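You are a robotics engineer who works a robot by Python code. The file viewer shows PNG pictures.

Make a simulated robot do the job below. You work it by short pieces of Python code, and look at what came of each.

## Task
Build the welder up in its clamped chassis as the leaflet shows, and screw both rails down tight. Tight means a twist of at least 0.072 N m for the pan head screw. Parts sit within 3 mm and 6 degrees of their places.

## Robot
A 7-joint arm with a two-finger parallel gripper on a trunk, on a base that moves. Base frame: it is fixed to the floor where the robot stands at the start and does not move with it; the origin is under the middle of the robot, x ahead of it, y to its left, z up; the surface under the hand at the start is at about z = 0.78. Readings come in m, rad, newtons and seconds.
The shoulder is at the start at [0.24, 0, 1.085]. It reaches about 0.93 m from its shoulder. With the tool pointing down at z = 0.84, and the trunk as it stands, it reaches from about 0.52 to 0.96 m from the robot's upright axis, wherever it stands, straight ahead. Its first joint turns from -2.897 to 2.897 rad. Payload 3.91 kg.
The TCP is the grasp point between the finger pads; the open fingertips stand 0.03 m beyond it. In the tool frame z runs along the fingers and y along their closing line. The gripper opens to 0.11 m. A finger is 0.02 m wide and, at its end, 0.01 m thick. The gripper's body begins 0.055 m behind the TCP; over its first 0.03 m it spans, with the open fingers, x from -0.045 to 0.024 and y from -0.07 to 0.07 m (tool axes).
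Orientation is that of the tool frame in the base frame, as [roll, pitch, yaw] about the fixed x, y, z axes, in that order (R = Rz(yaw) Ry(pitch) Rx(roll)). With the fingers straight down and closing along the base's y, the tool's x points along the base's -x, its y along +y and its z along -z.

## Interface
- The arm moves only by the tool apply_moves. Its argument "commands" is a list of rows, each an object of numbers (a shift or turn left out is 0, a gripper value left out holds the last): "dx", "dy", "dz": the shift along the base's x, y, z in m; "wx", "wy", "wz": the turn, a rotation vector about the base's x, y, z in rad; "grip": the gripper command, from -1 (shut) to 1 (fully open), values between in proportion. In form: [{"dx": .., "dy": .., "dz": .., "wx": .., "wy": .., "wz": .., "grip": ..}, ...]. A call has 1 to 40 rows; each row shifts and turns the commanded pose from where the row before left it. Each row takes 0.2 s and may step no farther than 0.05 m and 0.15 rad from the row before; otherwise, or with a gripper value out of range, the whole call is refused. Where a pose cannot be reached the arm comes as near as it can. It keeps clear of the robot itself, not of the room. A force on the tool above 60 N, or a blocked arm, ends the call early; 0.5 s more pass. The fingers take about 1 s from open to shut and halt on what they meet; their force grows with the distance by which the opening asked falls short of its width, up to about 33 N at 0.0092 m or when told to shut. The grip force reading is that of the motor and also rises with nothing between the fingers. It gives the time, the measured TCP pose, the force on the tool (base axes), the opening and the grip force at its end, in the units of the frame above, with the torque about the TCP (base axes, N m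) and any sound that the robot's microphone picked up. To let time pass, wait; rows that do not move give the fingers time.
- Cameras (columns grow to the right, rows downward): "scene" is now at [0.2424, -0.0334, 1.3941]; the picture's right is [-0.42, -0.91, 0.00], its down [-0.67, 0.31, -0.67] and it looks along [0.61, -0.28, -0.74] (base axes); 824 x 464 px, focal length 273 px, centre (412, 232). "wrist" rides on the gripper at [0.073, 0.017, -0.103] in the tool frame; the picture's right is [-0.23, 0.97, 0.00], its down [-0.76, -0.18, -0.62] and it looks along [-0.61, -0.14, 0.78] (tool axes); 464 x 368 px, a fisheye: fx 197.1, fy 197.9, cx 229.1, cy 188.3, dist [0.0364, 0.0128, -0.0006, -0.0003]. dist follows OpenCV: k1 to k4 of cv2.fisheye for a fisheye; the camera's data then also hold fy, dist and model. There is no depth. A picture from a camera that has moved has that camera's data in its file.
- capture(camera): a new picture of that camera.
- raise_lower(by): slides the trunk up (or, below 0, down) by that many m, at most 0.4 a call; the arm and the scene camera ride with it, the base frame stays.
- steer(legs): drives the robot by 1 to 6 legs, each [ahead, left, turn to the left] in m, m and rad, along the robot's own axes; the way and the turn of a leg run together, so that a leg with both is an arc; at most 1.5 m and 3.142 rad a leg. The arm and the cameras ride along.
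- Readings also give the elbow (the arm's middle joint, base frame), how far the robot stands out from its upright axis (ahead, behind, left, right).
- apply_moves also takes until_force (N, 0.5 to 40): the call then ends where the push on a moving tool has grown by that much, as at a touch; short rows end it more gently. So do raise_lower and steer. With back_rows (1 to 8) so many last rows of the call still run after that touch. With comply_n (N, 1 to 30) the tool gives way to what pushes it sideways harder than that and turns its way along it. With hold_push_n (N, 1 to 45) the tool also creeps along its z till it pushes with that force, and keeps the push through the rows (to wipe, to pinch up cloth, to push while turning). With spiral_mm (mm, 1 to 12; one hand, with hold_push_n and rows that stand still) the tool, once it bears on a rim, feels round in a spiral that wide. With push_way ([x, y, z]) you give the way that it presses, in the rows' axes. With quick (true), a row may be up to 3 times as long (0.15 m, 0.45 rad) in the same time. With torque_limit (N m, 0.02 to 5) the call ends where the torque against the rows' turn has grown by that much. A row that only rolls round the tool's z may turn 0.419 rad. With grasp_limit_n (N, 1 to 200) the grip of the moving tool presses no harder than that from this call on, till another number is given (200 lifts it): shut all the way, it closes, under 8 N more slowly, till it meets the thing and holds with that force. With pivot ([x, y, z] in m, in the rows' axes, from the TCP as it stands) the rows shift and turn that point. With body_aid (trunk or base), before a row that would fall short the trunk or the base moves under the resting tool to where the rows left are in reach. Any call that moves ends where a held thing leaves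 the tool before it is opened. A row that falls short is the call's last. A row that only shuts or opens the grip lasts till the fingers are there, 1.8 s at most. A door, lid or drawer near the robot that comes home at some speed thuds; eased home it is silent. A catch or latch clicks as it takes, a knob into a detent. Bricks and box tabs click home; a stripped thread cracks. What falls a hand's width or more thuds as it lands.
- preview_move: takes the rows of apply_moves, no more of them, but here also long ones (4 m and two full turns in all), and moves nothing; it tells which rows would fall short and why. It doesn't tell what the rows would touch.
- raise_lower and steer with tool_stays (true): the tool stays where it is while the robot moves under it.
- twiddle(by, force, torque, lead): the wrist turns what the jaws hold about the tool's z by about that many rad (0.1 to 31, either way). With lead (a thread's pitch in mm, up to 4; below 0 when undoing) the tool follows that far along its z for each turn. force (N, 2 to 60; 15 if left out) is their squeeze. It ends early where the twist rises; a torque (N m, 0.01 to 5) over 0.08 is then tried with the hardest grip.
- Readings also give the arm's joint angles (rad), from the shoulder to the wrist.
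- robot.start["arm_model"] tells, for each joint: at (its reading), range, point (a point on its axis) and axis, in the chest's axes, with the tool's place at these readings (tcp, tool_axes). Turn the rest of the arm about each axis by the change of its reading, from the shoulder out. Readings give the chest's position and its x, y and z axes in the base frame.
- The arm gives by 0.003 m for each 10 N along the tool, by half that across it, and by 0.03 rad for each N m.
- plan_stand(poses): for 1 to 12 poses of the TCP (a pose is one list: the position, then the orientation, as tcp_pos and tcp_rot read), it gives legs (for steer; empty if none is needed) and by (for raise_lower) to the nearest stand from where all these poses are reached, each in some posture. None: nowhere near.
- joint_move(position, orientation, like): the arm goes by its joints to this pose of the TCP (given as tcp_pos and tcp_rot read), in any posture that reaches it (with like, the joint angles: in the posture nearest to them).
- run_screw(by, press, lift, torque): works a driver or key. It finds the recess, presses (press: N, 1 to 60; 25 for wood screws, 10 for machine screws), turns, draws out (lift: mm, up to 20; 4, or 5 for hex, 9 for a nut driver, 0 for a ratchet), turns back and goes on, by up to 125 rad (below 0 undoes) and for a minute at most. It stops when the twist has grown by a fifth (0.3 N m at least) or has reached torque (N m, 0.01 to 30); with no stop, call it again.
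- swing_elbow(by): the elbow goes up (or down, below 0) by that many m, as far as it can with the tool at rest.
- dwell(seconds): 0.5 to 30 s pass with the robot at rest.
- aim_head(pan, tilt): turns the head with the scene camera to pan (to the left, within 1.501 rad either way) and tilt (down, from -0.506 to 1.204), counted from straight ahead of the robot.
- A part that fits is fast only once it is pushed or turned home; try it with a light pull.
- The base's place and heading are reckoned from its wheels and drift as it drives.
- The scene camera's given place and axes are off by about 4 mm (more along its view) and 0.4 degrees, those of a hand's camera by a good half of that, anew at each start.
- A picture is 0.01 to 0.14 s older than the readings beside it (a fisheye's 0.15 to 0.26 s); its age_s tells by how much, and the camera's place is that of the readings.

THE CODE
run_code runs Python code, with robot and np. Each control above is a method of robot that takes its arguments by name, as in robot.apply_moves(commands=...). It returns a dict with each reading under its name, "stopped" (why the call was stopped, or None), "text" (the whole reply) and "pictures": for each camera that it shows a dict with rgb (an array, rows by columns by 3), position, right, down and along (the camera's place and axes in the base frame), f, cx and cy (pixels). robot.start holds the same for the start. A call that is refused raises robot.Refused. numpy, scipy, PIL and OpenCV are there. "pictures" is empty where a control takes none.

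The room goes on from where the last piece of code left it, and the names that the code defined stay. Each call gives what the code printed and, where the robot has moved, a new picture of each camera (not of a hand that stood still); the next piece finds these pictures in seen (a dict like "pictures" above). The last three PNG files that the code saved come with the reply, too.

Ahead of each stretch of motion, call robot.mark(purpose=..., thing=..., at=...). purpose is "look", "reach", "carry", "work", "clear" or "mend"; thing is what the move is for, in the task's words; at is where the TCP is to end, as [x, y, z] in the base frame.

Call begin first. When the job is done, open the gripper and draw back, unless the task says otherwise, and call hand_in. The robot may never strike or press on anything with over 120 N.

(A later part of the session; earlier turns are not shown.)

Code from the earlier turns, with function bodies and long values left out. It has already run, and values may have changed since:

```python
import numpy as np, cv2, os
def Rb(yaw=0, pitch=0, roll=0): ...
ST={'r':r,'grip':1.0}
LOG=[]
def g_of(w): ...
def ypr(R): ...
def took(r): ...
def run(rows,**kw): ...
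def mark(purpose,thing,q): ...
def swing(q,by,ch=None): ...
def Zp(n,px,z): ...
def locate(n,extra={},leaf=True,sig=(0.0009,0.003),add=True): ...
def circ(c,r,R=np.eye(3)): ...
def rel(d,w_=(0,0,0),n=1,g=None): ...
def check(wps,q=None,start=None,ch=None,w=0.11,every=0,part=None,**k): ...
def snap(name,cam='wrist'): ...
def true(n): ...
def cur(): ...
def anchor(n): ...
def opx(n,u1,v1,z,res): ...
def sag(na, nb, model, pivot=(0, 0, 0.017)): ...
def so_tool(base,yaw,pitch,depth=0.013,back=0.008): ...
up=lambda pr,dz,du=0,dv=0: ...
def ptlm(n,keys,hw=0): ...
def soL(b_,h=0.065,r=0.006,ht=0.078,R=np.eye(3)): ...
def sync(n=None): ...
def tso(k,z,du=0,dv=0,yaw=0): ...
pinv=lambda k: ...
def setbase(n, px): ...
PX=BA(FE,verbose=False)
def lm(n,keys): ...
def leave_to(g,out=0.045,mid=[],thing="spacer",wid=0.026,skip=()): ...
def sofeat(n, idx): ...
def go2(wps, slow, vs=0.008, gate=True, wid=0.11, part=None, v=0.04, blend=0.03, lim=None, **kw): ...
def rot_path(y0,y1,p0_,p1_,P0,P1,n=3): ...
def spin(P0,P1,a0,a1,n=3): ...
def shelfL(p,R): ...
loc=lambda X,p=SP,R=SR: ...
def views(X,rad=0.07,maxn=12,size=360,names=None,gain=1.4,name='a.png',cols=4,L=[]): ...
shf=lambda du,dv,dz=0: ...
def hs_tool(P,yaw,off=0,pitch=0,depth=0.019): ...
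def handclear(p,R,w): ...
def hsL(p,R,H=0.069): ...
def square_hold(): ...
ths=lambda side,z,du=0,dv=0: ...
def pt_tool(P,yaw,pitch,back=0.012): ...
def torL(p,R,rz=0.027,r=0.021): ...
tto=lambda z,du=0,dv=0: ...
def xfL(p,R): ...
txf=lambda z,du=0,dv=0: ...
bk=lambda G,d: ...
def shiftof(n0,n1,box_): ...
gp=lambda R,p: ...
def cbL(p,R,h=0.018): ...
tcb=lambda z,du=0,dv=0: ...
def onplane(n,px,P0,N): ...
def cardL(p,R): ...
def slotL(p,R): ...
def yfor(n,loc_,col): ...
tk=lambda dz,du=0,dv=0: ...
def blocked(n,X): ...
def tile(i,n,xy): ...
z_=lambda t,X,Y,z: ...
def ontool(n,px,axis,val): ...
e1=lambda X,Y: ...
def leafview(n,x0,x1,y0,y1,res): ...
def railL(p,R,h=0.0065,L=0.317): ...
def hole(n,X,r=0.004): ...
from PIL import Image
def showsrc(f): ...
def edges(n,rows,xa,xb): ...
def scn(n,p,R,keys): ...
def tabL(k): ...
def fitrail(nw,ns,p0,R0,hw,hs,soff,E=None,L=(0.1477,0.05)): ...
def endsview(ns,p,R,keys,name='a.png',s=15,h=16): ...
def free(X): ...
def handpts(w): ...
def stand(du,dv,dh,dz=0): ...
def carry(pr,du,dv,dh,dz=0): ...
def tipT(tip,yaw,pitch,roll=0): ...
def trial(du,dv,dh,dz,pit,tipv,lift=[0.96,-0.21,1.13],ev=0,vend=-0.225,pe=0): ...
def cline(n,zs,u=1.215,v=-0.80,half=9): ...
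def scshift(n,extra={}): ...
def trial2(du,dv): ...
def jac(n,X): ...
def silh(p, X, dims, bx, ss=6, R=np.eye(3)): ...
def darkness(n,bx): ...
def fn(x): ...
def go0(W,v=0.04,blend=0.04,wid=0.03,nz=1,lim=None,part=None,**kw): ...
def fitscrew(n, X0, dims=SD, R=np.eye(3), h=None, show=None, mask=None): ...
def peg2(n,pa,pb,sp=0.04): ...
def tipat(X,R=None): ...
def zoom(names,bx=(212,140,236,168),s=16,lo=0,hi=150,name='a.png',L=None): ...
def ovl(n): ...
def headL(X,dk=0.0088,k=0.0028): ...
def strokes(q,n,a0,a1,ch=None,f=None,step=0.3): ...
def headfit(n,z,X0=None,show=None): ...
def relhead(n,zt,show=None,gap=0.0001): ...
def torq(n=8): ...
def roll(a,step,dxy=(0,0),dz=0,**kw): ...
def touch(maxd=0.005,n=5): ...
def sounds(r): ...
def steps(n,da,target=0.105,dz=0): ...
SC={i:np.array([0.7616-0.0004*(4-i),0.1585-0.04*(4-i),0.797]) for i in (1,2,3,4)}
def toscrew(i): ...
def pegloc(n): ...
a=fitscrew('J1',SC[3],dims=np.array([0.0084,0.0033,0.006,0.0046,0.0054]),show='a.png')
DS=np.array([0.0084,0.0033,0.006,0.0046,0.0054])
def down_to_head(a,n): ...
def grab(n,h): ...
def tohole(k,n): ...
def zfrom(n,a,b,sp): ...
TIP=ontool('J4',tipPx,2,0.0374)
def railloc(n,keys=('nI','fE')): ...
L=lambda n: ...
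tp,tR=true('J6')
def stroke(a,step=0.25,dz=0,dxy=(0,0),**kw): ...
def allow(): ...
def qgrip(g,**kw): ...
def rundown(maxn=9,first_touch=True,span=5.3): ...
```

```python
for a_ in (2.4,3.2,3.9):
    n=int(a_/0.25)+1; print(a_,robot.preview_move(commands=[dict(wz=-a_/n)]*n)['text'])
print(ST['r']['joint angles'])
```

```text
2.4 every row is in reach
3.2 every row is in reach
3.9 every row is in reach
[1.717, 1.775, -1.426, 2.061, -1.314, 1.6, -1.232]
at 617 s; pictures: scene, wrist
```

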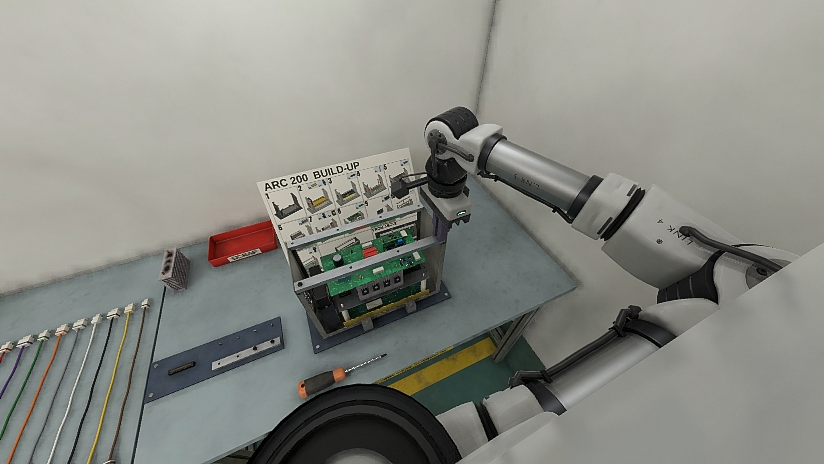

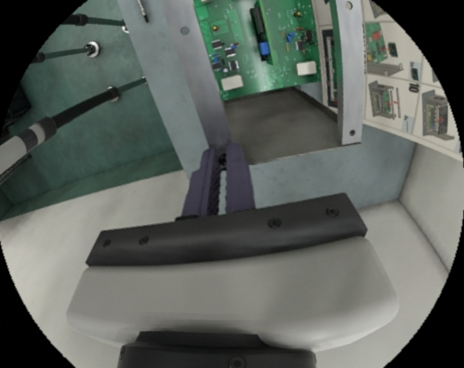

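```python
def fwd(lim=0.08,q7max=2.25):
    q7=ST['r']['joint angles'][6]; a_=q7max-q7
    while a_>0.5:
        n=int(a_/0.25)+1
        if 'every row' in robot.preview_move(commands=[dict(wz=-a_/n)]*n)['text']: break
        a_-=0.4
    r=stroke(a_,0.25,torque_limit=lim); TOT[0]+=r['joint angles'][6]-q7; print('   total %.1f'%TOT[0]); return r
def regrip(back=True,dz=0.0,q7min=-2.7):
    F=np.array(ST['r']['contact_force']); dxy=np.clip(F[:2],-6,6)*0.00013 if ST['r']['grip_width']<0.01 else np.zeros(2)
    dxy[np.abs(F[:2])<1.3]=0
    qgrip(g_of(0.016))
    if back: stroke(q7min-ST['r']['joint angles'][6],0.4,dxy=dxy,dz=dz)
    else: ST['r']=robot.apply_moves(commands=[dict(dx=float(dxy[0]),dy=float(dxy[1]),dz=dz)])
    r=qgrip(-1,grasp_limit_n=200); assert 0.006<r['grip_width']<0.0095,r['grip_width']
def cycles(n,dz=0.0):
    for i in range(n):
        regrip(dz=dz if i==0 else 0.0); r=fwd()
        if r['stopped'] or np.linalg.norm(r['contact_force'])>9 or r['elbow'][2]<1.15: break
    return r
TOT=[4.1]
regrip(back=False,dz=0.0008); r=fwd()
if not r['stopped']: r=cycles(2)
sync('J9')
Image.fromarray(zoom(['J8','J9'],hi=None,bx=(202,126,246,168))).save('a.png')
```

```text
rolled 3.46 t 624.5 z 1.0591 F [1.8, 1.1, -0.1] Tz 0.03 w 0.008 el 1.278 allow [0.698, -5.236] [] None
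   total 7.6
   rolled -4.88 t 628.9 z 1.0589 F [-0.7, 0.0, 0.7] Tz -0.01 w 0.0156 el 1.202 allow [3.316, -0.349] [] None
   rolled 4.84 t 634.5 z 1.0592 F [-3.1, 2.0, 0.4] Tz -0.01 w 0.0079 el 1.285 allow [0.524, -5.236] [] None
   total 12.4
   rolled -4.83 t 638.7 z 1.0586 F [0.1, 0.8, -0.1] Tz 0.02 w 0.0158 el 1.211 allow [2.967, -0.349] [] None
   rolled 4.84 t 644.3 z 1.0581 F [-2.5, 4.1, 0.9] Tz -0.02 w 0.0079 el 1.276 allow [0.698, -5.236] [] None
   total 17.2
at 644 s; pictures: scene, wrist, a.png
```

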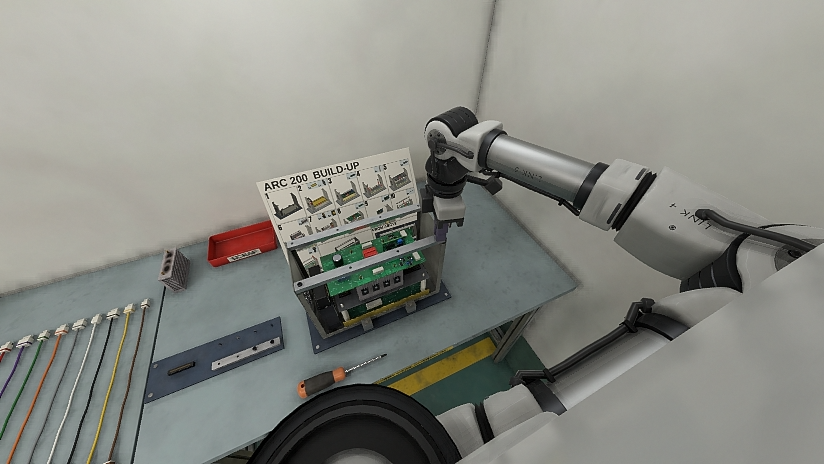

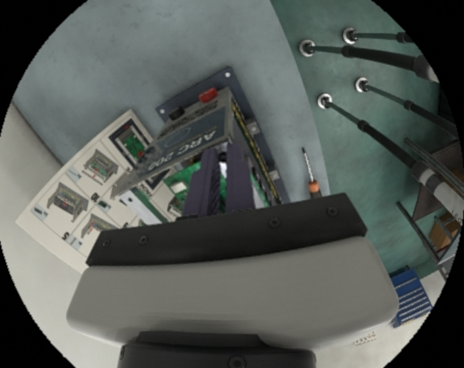

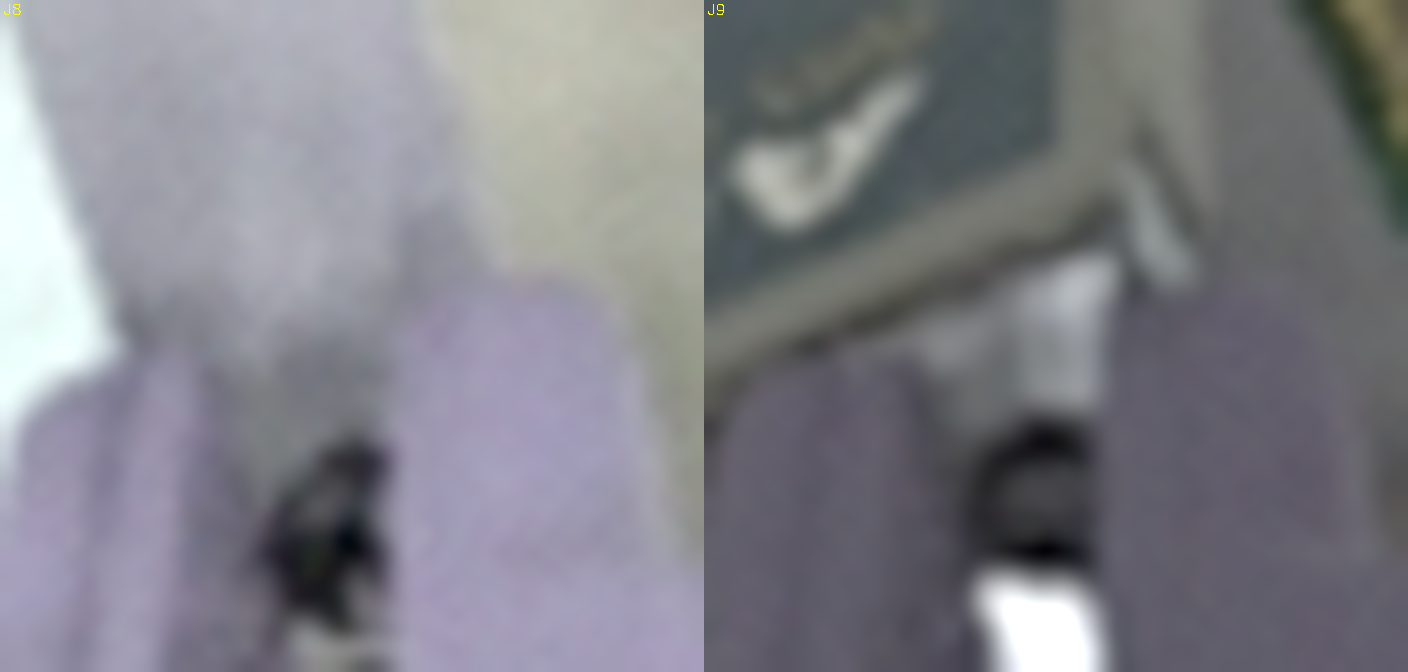

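```python
r=cycles(4)
sync('J10')
Image.fromarray(zoom(['J9','J10'],hi=None,bx=(202,126,246,168))).save('a.png')
```

```text
rolled -4.85 t 649.0 z 1.0592 F [-0.7, -0.3, 0.3] Tz -0.01 w 0.0156 el 1.207 allow [3.142, -0.349] [] None
   rolled 4.84 t 654.6 z 1.0590 F [-2.3, 1.1, 0.6] Tz 0.01 w 0.0075 el 1.284 allow [0.524, -5.236] [] None
   total 22.1
   rolled -4.85 t 659.0 z 1.0595 F [0.3, -0.2, 0.3] Tz 0.01 w 0.0165 el 1.208 allow [2.967, -0.349] [] None
   rolled 4.85 t 664.9 z 1.0591 F [-1.1, 0.7, 0.0] Tz -0.04 w 0.0078 el 1.278 allow [0.698, -5.236] [] None
   total 26.9
   rolled -4.83 t 670.1 z 1.0590 F [-0.5, -0.3, 0.1] Tz 0.02 w 0.0158 el 1.207 allow [3.142, -0.349] [] None
   rolled 4.83 t 675.7 z 1.0585 F [0.7, 3.6, -0.4] Tz -0.01 w 0.0073 el 1.282 allow [0.524, -5.236] [] None
   total 31.8
   rolled -4.84 t 680.3 z 1.0607 F [0.9, 0.9, -0.3] Tz -0.03 w 0.0164 el 1.212 allow [2.967, -0.349] [] None
   rolled 3.14 t 685.1 z 1.0583 F [0.2, -0.2, 1.0] Tz 0.04 w 0.0075 el 1.285 allow [0.524, -3.491] [] stopped in row 16: the torque grew by the amount asked; the commanded pose is now the measured one
   total 34.9
at 685 s; pictures: scene, wrist, a.png
```

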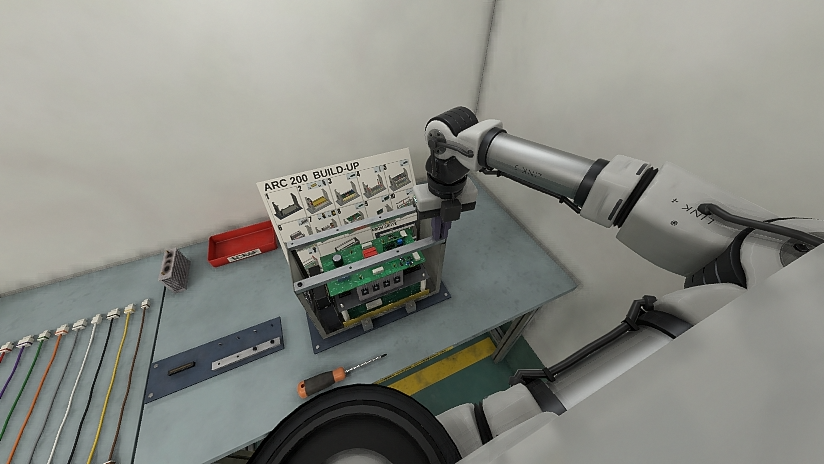

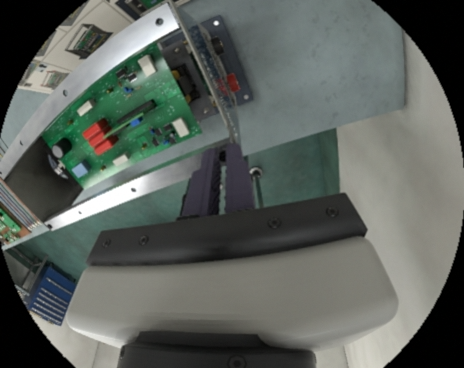

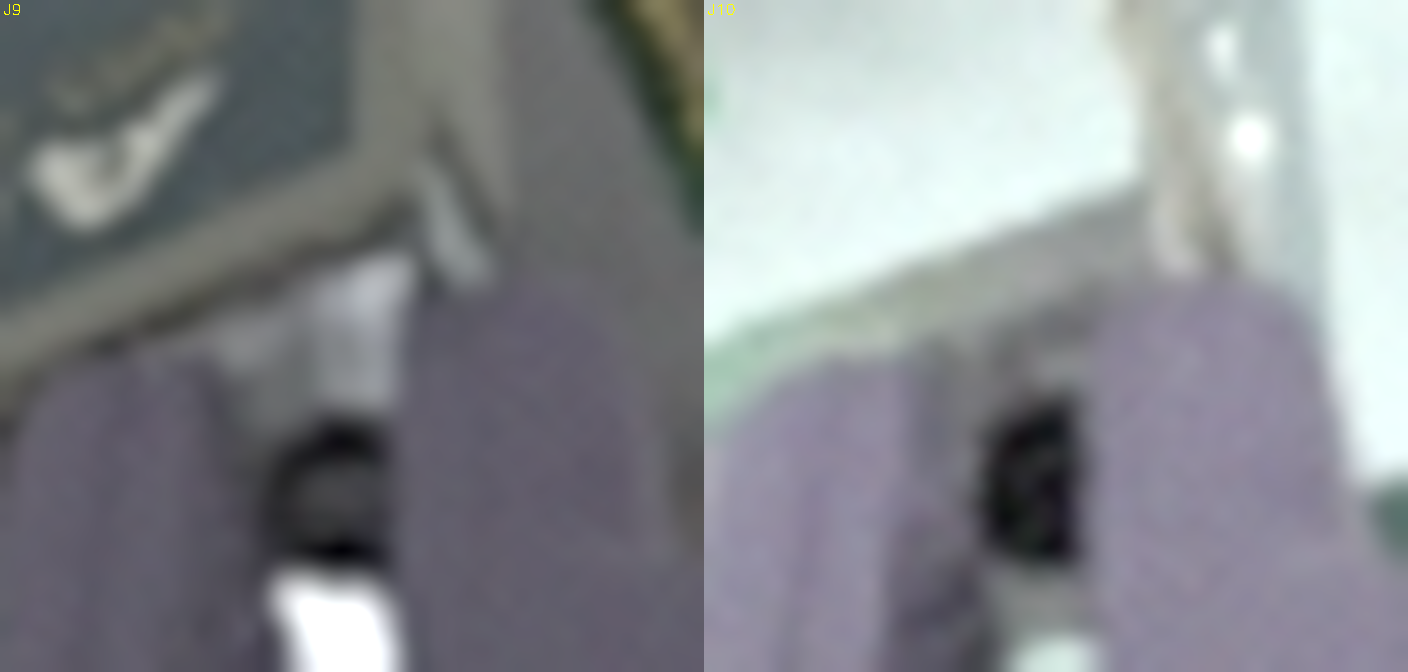

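```python
def snug(lim=0.10,a=1.0,dz=0.0):
    b=torq(3)
    r=roll(a,0.05,torque_limit=lim,dz=dz); print('baseline %.3f'%b,r['stopped'],sounds(r)); return r
r=snug()
```

```text
torque [-0.037 -0.007  0.033] +-0.012 Tz [0.01 0.06 0.03] F [ 0.3 -0.2  1.2] w 0.0075 z 1.0595
t 690.3 tcp [ 0.7243 -0.3836  1.0585] ypr [113.96  -0.06  -0.38] F [ 0.8 -0.3  0.4] T [-0.01 -0.    0.02] w 0.0079 ff 32.9 stop None
   q [1.738, 1.899, -1.491, 2.066, -1.243, 1.477, 1.492] elbow [ 0.373  -0.4753  1.2857] trunk [-0.683, -0.001]
   >> joints allow a turn about the tool's z of: [0.524, -4.538]
   >> stops so far: 1
   rolled 0.99
baseline 0.033 None []
at 690 s; pictures: scene, wrist
```

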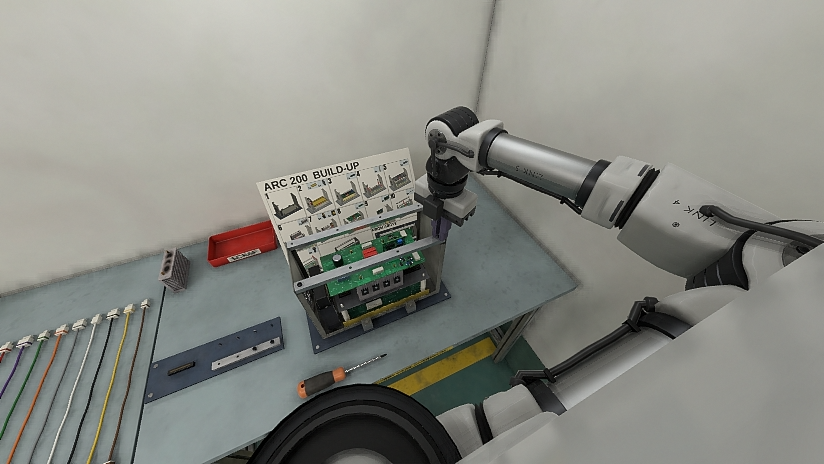

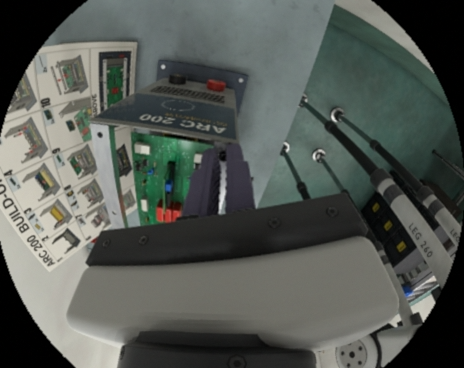

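```python
b=torq(5); lim=float(np.clip(0.092-b,0.07,0.10)); print(lim)
r=roll(0.9,0.05,torque_limit=lim); print(r['stopped'],sounds(r))
```

```text
torque [ 0.    -0.006 -0.002] +-0.009 Tz [ 0.02  0.01 -0.04  0.    0.  ] F [-0.2 -0.3 -0. ] w 0.0079 z 1.0597
0.094
t 696.0 tcp [ 0.7245 -0.3832  1.0584] ypr [62.39 -0.06 -0.15] F [ 0.4  0.3 -0.9] T [-0.01 -0.01 -0.04] w 0.0073 ff 33.6 stop None
   q [1.731, 1.876, -1.484, 2.068, -1.264, 1.499, 2.407] elbow [ 0.3762 -0.4795  1.2796] trunk [-0.683, -0.001]
   >> joints allow a turn about the tool's z of: [0.524, -5.411]
   >> stops so far: 1
   rolled 0.92
None []
at 696 s; pictures: scene, wrist
```

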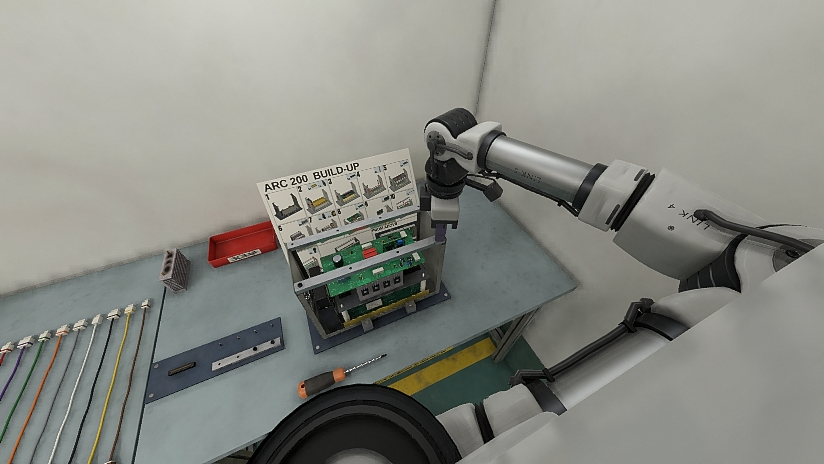

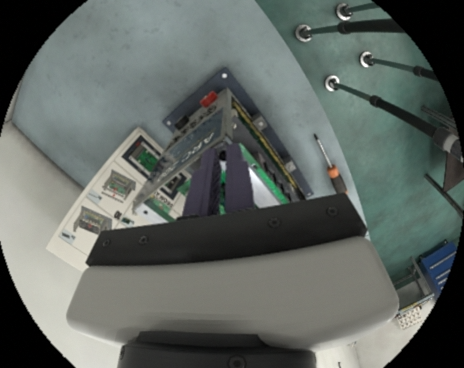

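```python
qgrip(g_of(0.016)); stroke(-1.2-ST['r']['joint angles'][6],0.4)
r=robot.apply_moves(commands=rel([0,0,-0.004],n=4)+[dict(dx=0.0)],until_force=2.5); ST['r']=r; print('   touch z %.4f'%cur()[0][2],r['stopped'] is not None)
ST['r']=robot.apply_moves(commands=rel([0,0,0.0004]))
sync('J11'); print(relhead('J11',0.0307,'a.png'))
r=qgrip(-1,grasp_limit_n=200); print(r['grip_width'])
b=torq(4)
r=stroke(2.4,0.25,torque_limit=0.12)
```

```text
rolled -3.56 t 700.2 z 1.0595 F [0.0, -0.9, 0.6] Tz 0.03 w 0.0165 el 1.221 allow [2.618, -1.745] [] None
   touch z 1.0570 True
(array([ 0.0002, -0.    ,  0.    ]), array([-0.    ,  0.0002,  0.0307]))
0.0076
   torque [-0.015 -0.02   0.008] +-0.010 Tz [ 0.    0.02  0.02 -0.01] F [1.3 0.1 0.6] w 0.0076 z 1.0582
   rolled 0.21 t 705.2 z 1.0576 F [0.9, 1.7, 0.0] Tz -0.03 w 0.0076 el 1.223 allow [2.443, -2.094] [] stopped in row 3: the torque grew by the amount asked; the commanded pose is now the measured one
at 705 s; pictures: scene, wrist, a.png
```

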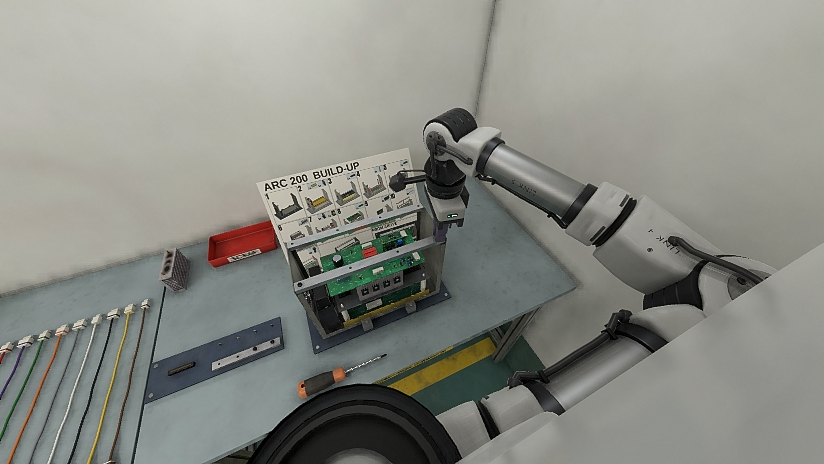

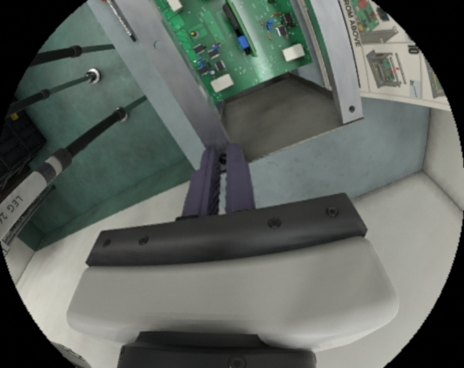

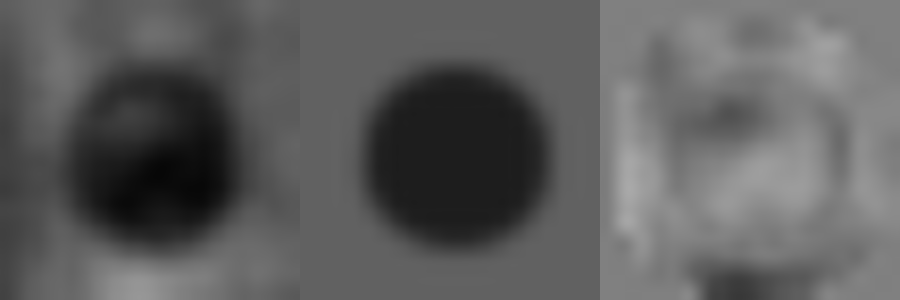

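```python
qgrip(g_of(0.018)); ST['cmd']=None
sync('J12'); anchor('J12'); tp,tR=true('J12'); print(tp,ypr(tR))
for i in (2,1):
    Hs=(np.array([SC[i][0],SC[i][1],0.84]),Rb(-90)); Gs=(np.array([SC[i][0],SC[i][1],0.8245]),Rb(-90))
    W1=[(tp+[0,0,0.025],tR),(np.array([0.745,-0.1,1.10]),Rb(-90)),(np.array([SC[i][0],SC[i][1]-0.005,1.08]),Rb(-90)),up(Hs,0.09)]
    q1,p1=check(W1,w=0.018,blend=0.05)
    for by in (0.04,0.06,0.08,0.1):
        print(i,by); check([Hs,Gs],q=swing(q1,by),start=p1,w=0.018)
```

```text
[ 0.7232 -0.3792  1.0568] [-102.8072   -0.1151   -0.2909]
rows 18 min {'up': 0.11, 'fore': 0.094, 'wrist': 0.144, 'fing': 0.006, 'body': 0.091, 'cam': 0.129} maxerr 0.0000 qend [ 0.52  1.67 -1.72  2.07 -1.55  1.39 -0.01] el [ 0.722 -0.276  1.198]
2 0.04
rows 5 min {'up': 0.092, 'fore': 0.026, 'wrist': 0.111, 'fing': 0.016, 'body': 0.088, 'cam': 0.139} maxerr 0.0000 qend [ 0.43  1.65 -2.    2.   -1.68  1.15  0.02] el [ 0.733 -0.249  1.18 ]
2 0.06
rows 5 min {'up': 0.098, 'fore': 0.029, 'wrist': 0.111, 'fing': 0.016, 'body': 0.088, 'cam': 0.139} maxerr 0.0000 qend [ 0.42  1.66 -2.01  2.   -1.67  1.13  0.03] el [ 0.734 -0.246  1.186]
2 0.08
rows 5 min {'up': 0.098, 'fore': 0.029, 'wrist': 0.111, 'fing': 0.016, 'body': 0.088, 'cam': 0.139} maxerr 0.0000 qend [ 0.42  1.66 -2.01  2.   -1.67  1.13  0.03] el [ 0.734 -0.246  1.186]
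2 0.1
rows 5 min {'up': 0.098, 'fore': 0.029, 'wrist': 0.111, 'fing': 0.016, 'body': 0.088, 'cam': 0.139} maxerr 0.0000 qend [ 0.42  1.66 -2.01  2.   -1.67  1.13  0.03] el [ 0.734 -0.246  1.186]
rows 17 min {'up': 0.113, 'fore': 0.087, 'wrist': 0.113, 'fing': 0.006, 'body': 0.067, 'cam': 0.129} maxerr 0.0000 qend [ 0.63  1.68 -1.72  2.13 -1.56  1.39 -0.06] el [ 0.704 -0.313  1.2  ]
1 0.04
rows 5 min {'up': 0.093, 'fore': 0.009, 'wrist': 0.071, 'fing': 0.016, 'body': 0.067, 'cam': 0.139} maxerr 0.0000 qend [ 0.54  1.65 -2.01  2.06 -1.71  1.15 -0.02] el [ 0.718 -0.287  1.181]
1 0.06
rows 5 min {'up': 0.098, 'fore': 0.011, 'wrist': 0.071, 'fing': 0.016, 'body': 0.067, 'cam': 0.139} maxerr 0.0000 qend [ 0.53  1.66 -2.02  2.06 -1.7   1.13 -0.02] el [ 0.719 -0.285  1.186]
1 0.08
rows 5 min {'up': 0.098, 'fore': 0.011, 'wrist': 0.071, 'fing': 0.016, 'body': 0.067, 'cam': 0.139} maxerr 0.0000 qend [ 0.53  1.66 -2.02  2.06 -1.7   1.13 -0.02] el [ 0.719 -0.285  1.186]
1 0.1
rows 5 min {'up': 0.098, 'fore': 0.011, 'wrist': 0.071, 'fing': 0.016, 'body': 0.067, 'cam': 0.139} maxerr 0.0000 qend [ 0.53  1.66 -2.02  2.06 -1.7   1.13 -0.02] el [ 0.719 -0.285  1.186]
at 706 s; pictures: scene, wrist
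```

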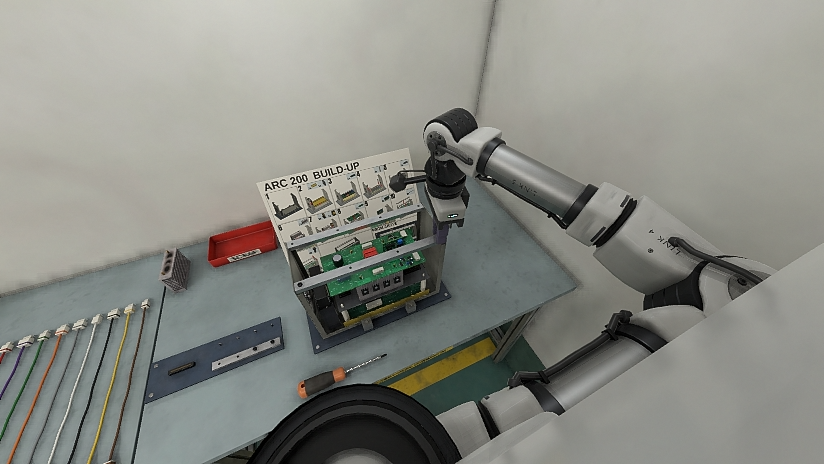

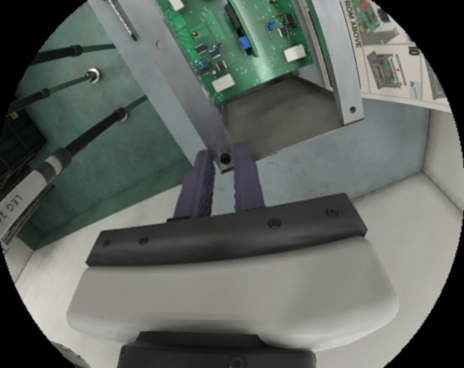

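```python
for i in (2,1):
    Hs=(np.array([SC[i][0],SC[i][1],0.84]),Rb(-90)); Gs=(np.array([SC[i][0],SC[i][1],0.8245]),Rb(-90))
    for zs in (0.05,0.035,0.02):
        W1=[(tp+[0,0,0.025],tR),(np.array([0.745,-0.1,1.10]),Rb(-90)),(np.array([SC[i][0],SC[i][1]-0.003,1.08]),Rb(-90)),up(Hs,zs)]
        print('==',i,zs); q1,p1=check(W1,w=0.018,blend=0.05)
        for by in (0.06,):
            q2,p2=check([Hs],q=swing(q1,by),start=p1,w=0.018); check([up(Gs,0.006),Gs,Gs],q=q2,start=p2,w=0.018,v=0.005)
```

```text
== 2 0.05
rows 19 min {'up': 0.09, 'fore': 0.061, 'wrist': 0.125, 'fing': 0.006, 'body': 0.091, 'cam': 0.129} maxerr 0.0000 qend [ 0.5   1.62 -1.8   2.05 -1.63  1.35 -0.  ] el [ 0.725 -0.272  1.178]
rows 3 min {'up': 0.121, 'fore': 0.046, 'wrist': 0.112, 'fing': 0.031, 'body': 0.101, 'cam': 0.154} maxerr 0.0000 qend [ 0.41  1.73 -2.02  2.01 -1.62  1.1   0.02] el [ 0.733 -0.243  1.209]
rows 5 min {'up': 0.111, 'fore': 0.035, 'wrist': 0.111, 'fing': 0.016, 'body': 0.088, 'cam': 0.139} maxerr 0.0001 qend [ 0.4   1.7  -2.04  2.   -1.65  1.09  0.03] el [ 0.735 -0.24   1.199]
== 2 0.035
rows 19 min {'up': 0.082, 'fore': 0.049, 'wrist': 0.119, 'fing': 0.006, 'body': 0.091, 'cam': 0.129} maxerr 0.0000 qend [ 0.49  1.6  -1.83  2.04 -1.66  1.33  0.  ] el [ 0.726 -0.27   1.17 ]
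rows 3 min {'up': 0.122, 'fore': 0.047, 'wrist': 0.112, 'fing': 0.031, 'body': 0.101, 'cam': 0.154} maxerr 0.0000 qend [ 0.41  1.73 -2.02  2.01 -1.61  1.1   0.02] el [ 0.733 -0.242  1.21 ]
rows 5 min {'up': 0.113, 'fore': 0.035, 'wrist': 0.111, 'fing': 0.016, 'body': 0.088, 'cam': 0.139} maxerr 0.0001 qend [ 0.4   1.71 -2.05  2.   -1.64  1.08  0.03] el [ 0.735 -0.239  1.201]
== 2 0.02
rows 20 min {'up': 0.073, 'fore': 0.037, 'wrist': 0.115, 'fing': 0.006, 'body': 0.091, 'cam': 0.129} maxerr 0.0000 qend [ 0.49  1.58 -1.86  2.03 -1.69  1.31  0.  ] el [ 0.726 -0.268  1.161]
rows 3 min {'up': 0.122, 'fore': 0.047, 'wrist': 0.112, 'fing': 0.031, 'body': 0.101, 'cam': 0.154} maxerr 0.0001 qend [ 0.41  1.73 -2.02  2.01 -1.62  1.1   0.02] el [ 0.733 -0.242  1.21 ]
rows 5 min {'up': 0.112, 'fore': 0.035, 'wrist': 0.111, 'fing': 0.016, 'body': 0.088, 'cam': 0.139} maxerr 0.0001 qend [ 0.4   1.7  -2.04  2.   -1.64  1.08  0.03] el [ 0.735 -0.239  1.2  ]
== 1 0.05
rows 18 min {'up': 0.091, 'fore': 0.053, 'wrist': 0.089, 'fing': 0.006, 'body': 0.067, 'cam': 0.129} maxerr 0.0000 qend [ 0.62  1.63 -1.81  2.11 -1.65  1.34 -0.05] el [ 0.707 -0.309  1.179]
rows 3 min {'up': 0.121, 'fore': 0.028, 'wrist': 0.072, 'fing': 0.031, 'body': 0.067, 'cam': 0.146} maxerr 0.0000 qend [ 0.52  1.73 -2.02  2.07 -1.65  1.1  -0.02] el [ 0.719 -0.281  1.209]
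rows 5 min {'up': 0.111, 'fore': 0.016, 'wrist': 0.071, 'fing': 0.016, 'body': 0.067, 'cam': 0.139} maxerr 0.0001 qend [ 0.51  1.7  -2.05  2.06 -1.68  1.09 -0.01] el [ 0.721 -0.278  1.199]
== 1 0.035
rows 18 min {'up': 0.084, 'fore': 0.04, 'wrist': 0.082, 'fing': 0.006, 'body': 0.067, 'cam': 0.129} maxerr 0.0000 qend [ 0.61  1.61 -1.84  2.1  -1.68  1.32 -0.05] el [ 0.708 -0.307  1.172]
rows 3 min {'up': 0.123, 'fore': 0.029, 'wrist': 0.072, 'fing': 0.031, 'body': 0.067, 'cam': 0.146} maxerr 0.0000 qend [ 0.52  1.73 -2.02  2.07 -1.64  1.1  -0.02] el [ 0.719 -0.28   1.211]
rows 5 min {'up': 0.113, 'fore': 0.017, 'wrist': 0.071, 'fing': 0.016, 'body': 0.067, 'cam': 0.139} maxerr 0.0001 qend [ 0.51  1.71 -2.05  2.06 -1.68  1.08 -0.01] el [ 0.721 -0.277  1.201]
== 1 0.02
rows 19 min {'up': 0.075, 'fore': 0.027, 'wrist': 0.077, 'fing': 0.006, 'body': 0.066, 'cam': 0.129} maxerr 0.0000 qend [ 0.6   1.59 -1.87  2.09 -1.71  1.31 -0.05] el [ 0.709 -0.306  1.163]
rows 3 min {'up': 0.124, 'fore': 0.029, 'wrist': 0.072, 'fing': 0.031, 'body': 0.067, 'cam': 0.146} maxerr 0.0001 qend [ 0.52  1.74 -2.02  2.08 -1.64  1.09 -0.02] el [ 0.719 -0.279  1.212]
rows 5 min {'up': 0.114, 'fore': 0.017, 'wrist': 0.071, 'fing': 0.016, 'body': 0.067, 'cam': 0.139} maxerr 0.0001 qend [ 0.51  1.71 -2.05  2.06 -1.67  1.08 -0.01] el [ 0.721 -0.277  1.202]
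at 706 s; pictures: none, as the robot has not moved
```

```python
def goscrew(i,n,zs=0.03,by=0.06):
    global a
    tp,tR=ST['cmd']; Hs=(np.array([SC[i][0],SC[i][1],0.84]),Rb(-90))
    mark("reach","pan head screw",Hs[0]-[0,0,0.016])
    W1=[(tp+[0,0,0.025],tR),(np.array([0.5*(tp[0]+0.765),max(tp[1]+0.03,-0.1),1.10]),Rb(-90),g_of(0.017)),(np.array([SC[i][0],SC[i][1]-0.003,1.08]),Rb(-90)),up(Hs,zs)]
    go0(W1,wid=0.018,blend=0.05,nz=0,lim=dict(fing=0.0,fore=0.025))
    c_=ST['cmd']; took(robot.swing_elbow(by=by)); ST['cmd']=c_
    go0([Hs],v=0.012,wid=0.018,nz=2,lim=dict(fore=0.02))
    sync(n); pegloc(n); snap(n+'s','scene')
    a=fitscrew(n,SC[i],dims=DS,show='a.png'); tp,tR=true(n); print(a,tR.T@(a-tp))
goscrew(2,'M1')
check([(np.array([a[0],a[1],0.8245]),Rb(-90))],w=0.017,v=0.005)
```

```text
rows 19 min {'up': 0.08, 'fore': 0.045, 'wrist': 0.118, 'fing': 0.006, 'body': 0.091, 'cam': 0.129} maxerr 0.0000 qend [ 0.49  1.6  -1.84  2.04 -1.67  1.32  0.  ] el [ 0.726 -0.269  1.168]
t 710.3 tcp [0.7608 0.075  0.8697] ypr [-90.14   0.23   0.09] F [ 0.2 -0.3  0.5] T [-0.04  0.01 -0.02] w 0.0177 ff 0.0 stop None
   q [0.485, 1.658, -1.878, 2.04, -1.634, 1.262, -0.002] elbow [ 0.7264 -0.2678  1.1906] trunk [-0.682, 0.0]
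   >> joints allow a turn about the tool's z of: [2.967, -2.967]
   >> stops so far: 1
t 711.2 tcp [0.7609 0.0749 0.8699] ypr [-90.14   0.23   0.21] F [ 0.4 -0.1 -0.6] T [-0.01  0.01  0.03] w 0.0177 ff 0.0 stop None
   q [0.433, 1.796, -1.977, 2.04, -1.546, 1.115, 0.002] elbow [ 0.7243 -0.2487  1.2368] trunk [-0.682, 0.0]
   >> stops so far: 1
rows 5 min {'up': 0.128, 'fore': 0.049, 'wrist': 0.112, 'fing': 0.031, 'body': 0.101, 'cam': 0.154} maxerr 0.0000 qend [ 0.4   1.74 -2.03  2.01 -1.61  1.08  0.02] el [ 0.733 -0.239  1.216]
t 712.7 tcp [0.7615 0.0757 0.8404] ypr [-90.14   0.23   0.09] F [-0.7 -0.5  0.1] T [-0.01  0.02  0.01] w 0.0177 ff 0.1 stop None
   q [0.412, 1.747, -2.032, 2.014, -1.606, 1.084, 0.016] elbow [ 0.7331 -0.2429  1.2167] trunk [-0.682, 0.0]
   >> mean force: [0.01, 0.06, 0.19]
   >> joints allow a turn about the tool's z of: [2.967, -2.967]
   >> stops so far: 1
M1 leaf 0 rms 0.00 {'peg4': [-0.05, 0.04], 'peg3': [0.07, -0.02], 'peg2': [-0.01, -0.05], 'peg1': [0.0, 0.08]}
   tool [0.7619 0.0752 0.8412] [-90.2    0.25   0.09] corr mm [-0.7 -0.2 -0.1] deg [-0.03 -0.01 -0.15] ('true-aim mm', array([ 1.1, -3.3,  1.2]), array([-0.25, -0.09, -0.2 ]))
[0.7607 0.0788 0.797 ] [ 0.0038 -0.0013  0.0442]
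rows 5 min {'up': 0.117, 'fore': 0.038, 'wrist': 0.111, 'fing': 0.016, 'body': 0.088, 'cam': 0.139} maxerr 0.0001 qend [ 0.39  1.72 -2.06  1.99 -1.64  1.07  0.03] el [ 0.735 -0.236  1.205]
at 713 s; pictures: scene, wrist, a.png
```

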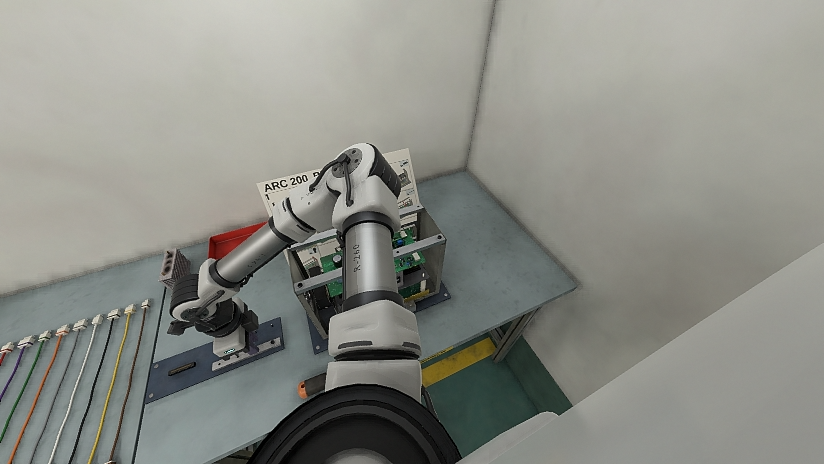

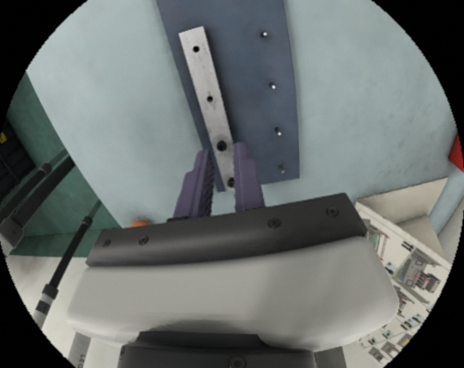

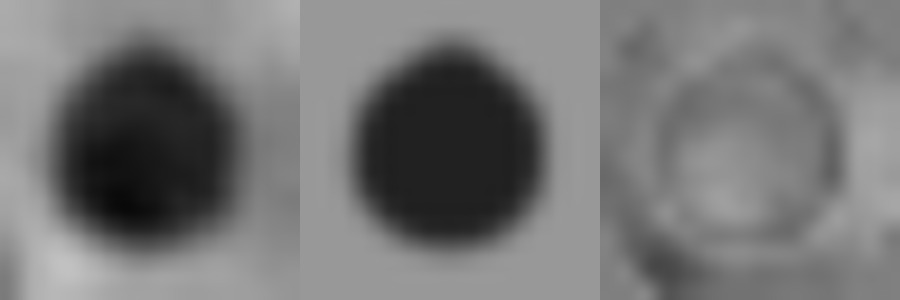

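```python
anchor('M1')
h=down_to_head(a,'M2')
assert abs(h[0])<0.003 and abs(h[1])<0.003 and 0.0255<h[2]<0.029
TIP=grab('M3',h); ST['held']=(TIP,np.diag([1.,-1,-1]))
assert 0.006<ST['r']['grip_width']<0.0095
tohole('RF','M4')
```

```text
t 714.0 tcp [0.7611 0.0792 0.8237] ypr [-90.14   0.23   0.09] F [-0.3  0.3  0.6] T [ 0.   -0.02  0.01] w 0.0177 ff 0.0 stop None
   q [0.389, 1.717, -2.059, 1.993, -1.637, 1.07, 0.031] elbow [ 0.7347 -0.2364  1.2057] trunk [-0.682, 0.0]
   >> mean force: [0.07, 0.01, 0.02]
   >> joints allow a turn about the tool's z of: [2.967, -2.967]
   >> stops so far: 1
M2 leaf 0 rms 0.00 {'peg4': [-0.04, 0.03], 'peg3': [-0.03, -0.0], 'peg2': [-0.04, -0.12], 'peg1': [0.15, 0.11]}
   tool [0.7609 0.0796 0.8244] [-90.21   0.28   0.05] corr mm [-1.4  2.3 -0.8] deg [-0.02  0.   -0.11] ('true-aim mm', array([ 0.2,  0.8, -0.1]), array([-0.28, -0.05, -0.21]))
head in tool [-0.0007 -0.0002  0.0274]
t 714.9 tcp [0.7611 0.0792 0.8232] ypr [-90.14   0.23   0.21] F [-0.8 -0.7  0.3] T [-0.01 -0.    0.01] w 0.0078 ff 32.8 stop None
   q [0.393, 1.719, -2.059, 1.995, -1.639, 1.07, 0.031] elbow [ 0.7347 -0.2357  1.2076] trunk [-0.682, 0.0]
   >> joints allow a turn about the tool's z of: [2.967, -2.967]
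   >> stops so far: 1
M3 leaf 0 rms 0.00 {'peg4': [-0.02, -0.02], 'peg3': [-0.11, 0.01], 'peg2': [-0.01, 0.11], 'peg1': [0.22, -0.08]}
   tool [0.7604 0.0788 0.8246] [-90.21   0.34   0.18] corr mm [-1.7  1.4 -0.5] deg [-0.01  0.   -0.1 ] ('true-aim mm', array([-0.3, -0. ,  0.1]), array([-0.34, -0.18, -0.21]))
head in tool [0.0002 0.0002 0.0276]
rows 20 min {'up': 0.135, 'fore': 0.059, 'wrist': 0.114, 'fing': 0.017, 'body': 0.102, 'cam': 0.14, 'part': 0.01} maxerr 0.0000 qend [ 1.41  1.76 -1.45  1.72 -1.37  1.66 -1.22] el [ 0.486 -0.476  1.241]
t 719.9 tcp [ 0.8343 -0.3849  1.0759] ypr [-89.74  -0.11   0.03] F [-0.9  0.2 -0.3] T [-0.01  0.02  0.  ] w 0.0077 ff 33.3 stop None
   q [1.405, 1.735, -1.417, 1.712, -1.384, 1.696, -1.229] elbow [ 0.4886 -0.4791  1.2288] trunk [-0.682, 0.0]
   >> mean force: [0.08, -0.34, 0.12]
   >> joints allow a turn about the tool's z of: [3.316, -1.745]
   >> stops so far: 1
M4 leaf 22 rms 0.10 {}
   tool [ 0.8343 -0.386   1.0763] [-89.86   0.11   0.02] corr mm [-2.2  0.8 -0.6] deg [-0.03 -0.1  -0.28] ('true-aim mm', array([ 0.3, -0.9,  0.9]), array([-0.11, -0.02,  0.14]))
tip [ 0.8343 -0.3859  1.0387]
at 720 s; pictures: scene, wrist, a.png
```

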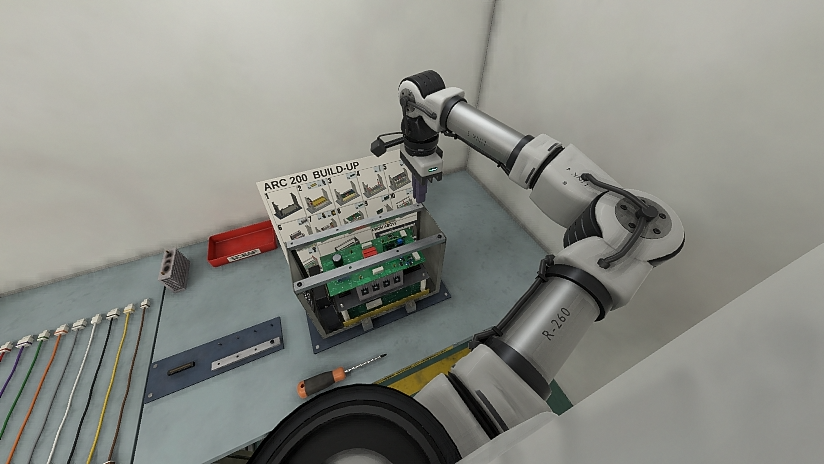

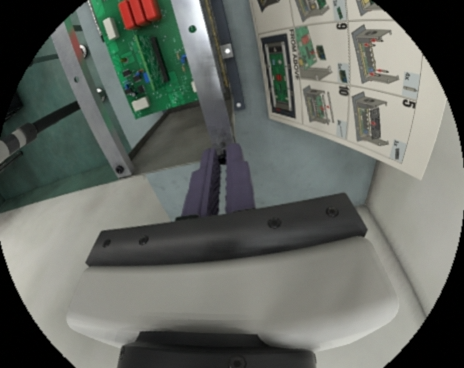

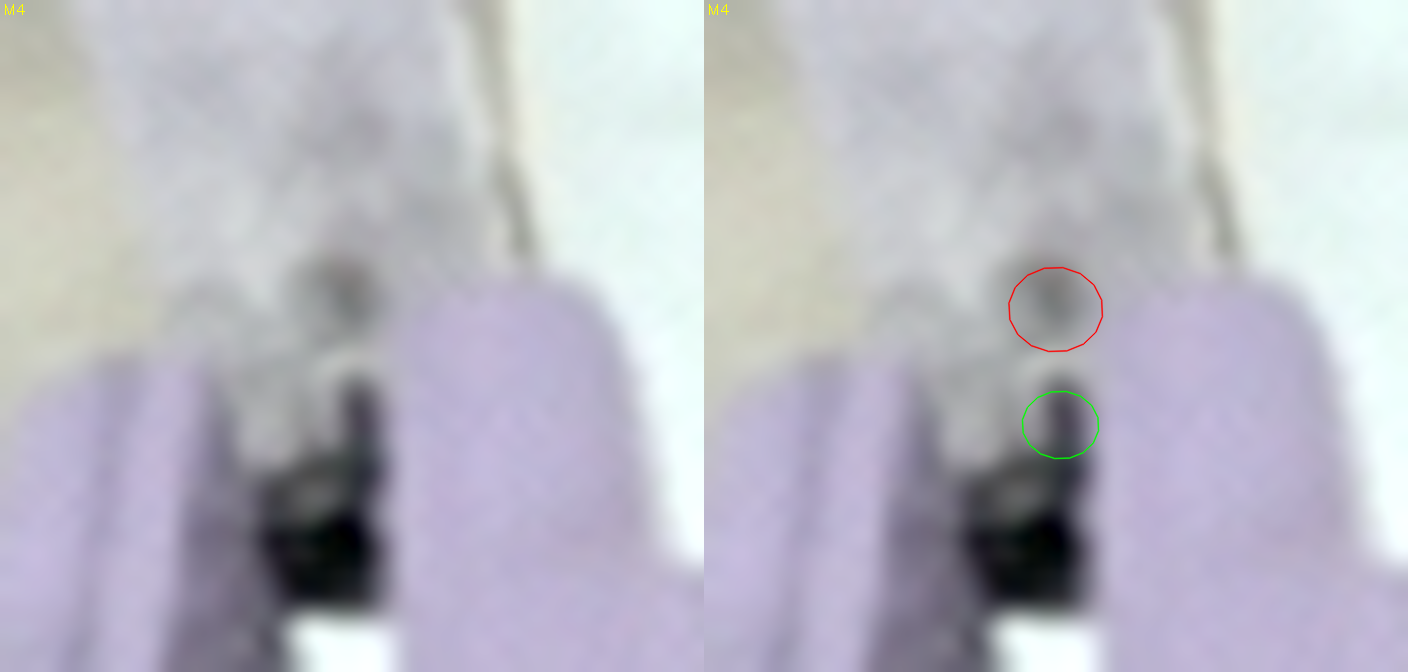

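```python
def aimhole(n,hpx,tpx,zr=1.0265):
    global TIP
    TIP=ontool(n,tpx,2,TIP[2]); X=Zp(n,hpx,zr); tp,tR=true(n); d=X-(tp+tR@TIP); print('TIP',TIP,'hole',X,'d',d); return X,d
X,d=aimhole('M4',(222.7,144.2),(223.2,151.05))
dd=d+[0,0,0.004]; dd[:2]*=0.6
run(rel(dd,n=3)+[dict(dx=0.0)]*2); ST['cmd']=None
def look(n):
    global tp,tR
    sync(n); locate(n,add=False); tp,tR=true(n); e=tp+tR@TIP-X; print('tip-hole',e)
    L=lambda n:[(circ(tp+tR@TIP,0.002),(0,255,0)),(circ(X,0.0026),(255,0,0))]
    Image.fromarray(np.hstack([zoom([n],hi=None,bx=(202,126,246,168)),zoom([n],hi=None,bx=(202,126,246,168),L=L)])).save('a.png'); return e
e=look('M5')
```

```text
TIP [ 0.0012 -0.0002  0.0376] hole [ 0.8334 -0.3843  1.0265] d [-0.0007  0.0006 -0.0122]
t 720.9 tcp [ 0.8334 -0.385   1.0673] ypr [-89.74  -0.11  -0.09] F [-1.  -0.9 -0.5] T [-0.01 -0.    0.  ] w 0.0077 ff 33.0 stop None
   q [1.407, 1.724, -1.431, 1.719, -1.395, 1.686, -1.227] elbow [ 0.4892 -0.4783  1.2259] trunk [-0.682, 0.0]
   >> mean force: [-0.01, -0.1, -0.12]
   >> joints allow a turn about the tool's z of: [3.665, -1.745]
   >> stops so far: 1
M5 leaf 22 rms 0.07 {}
   tool [ 0.8337 -0.3861  1.0677] [-89.84   0.04   0.08] corr mm [-2.1  0.4 -0.6] deg [-0.11 -0.08 -0.26] 
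tip-hole [ 0.0001 -0.0006  0.0036]
at 721 s; pictures: scene, wrist, a.png
```

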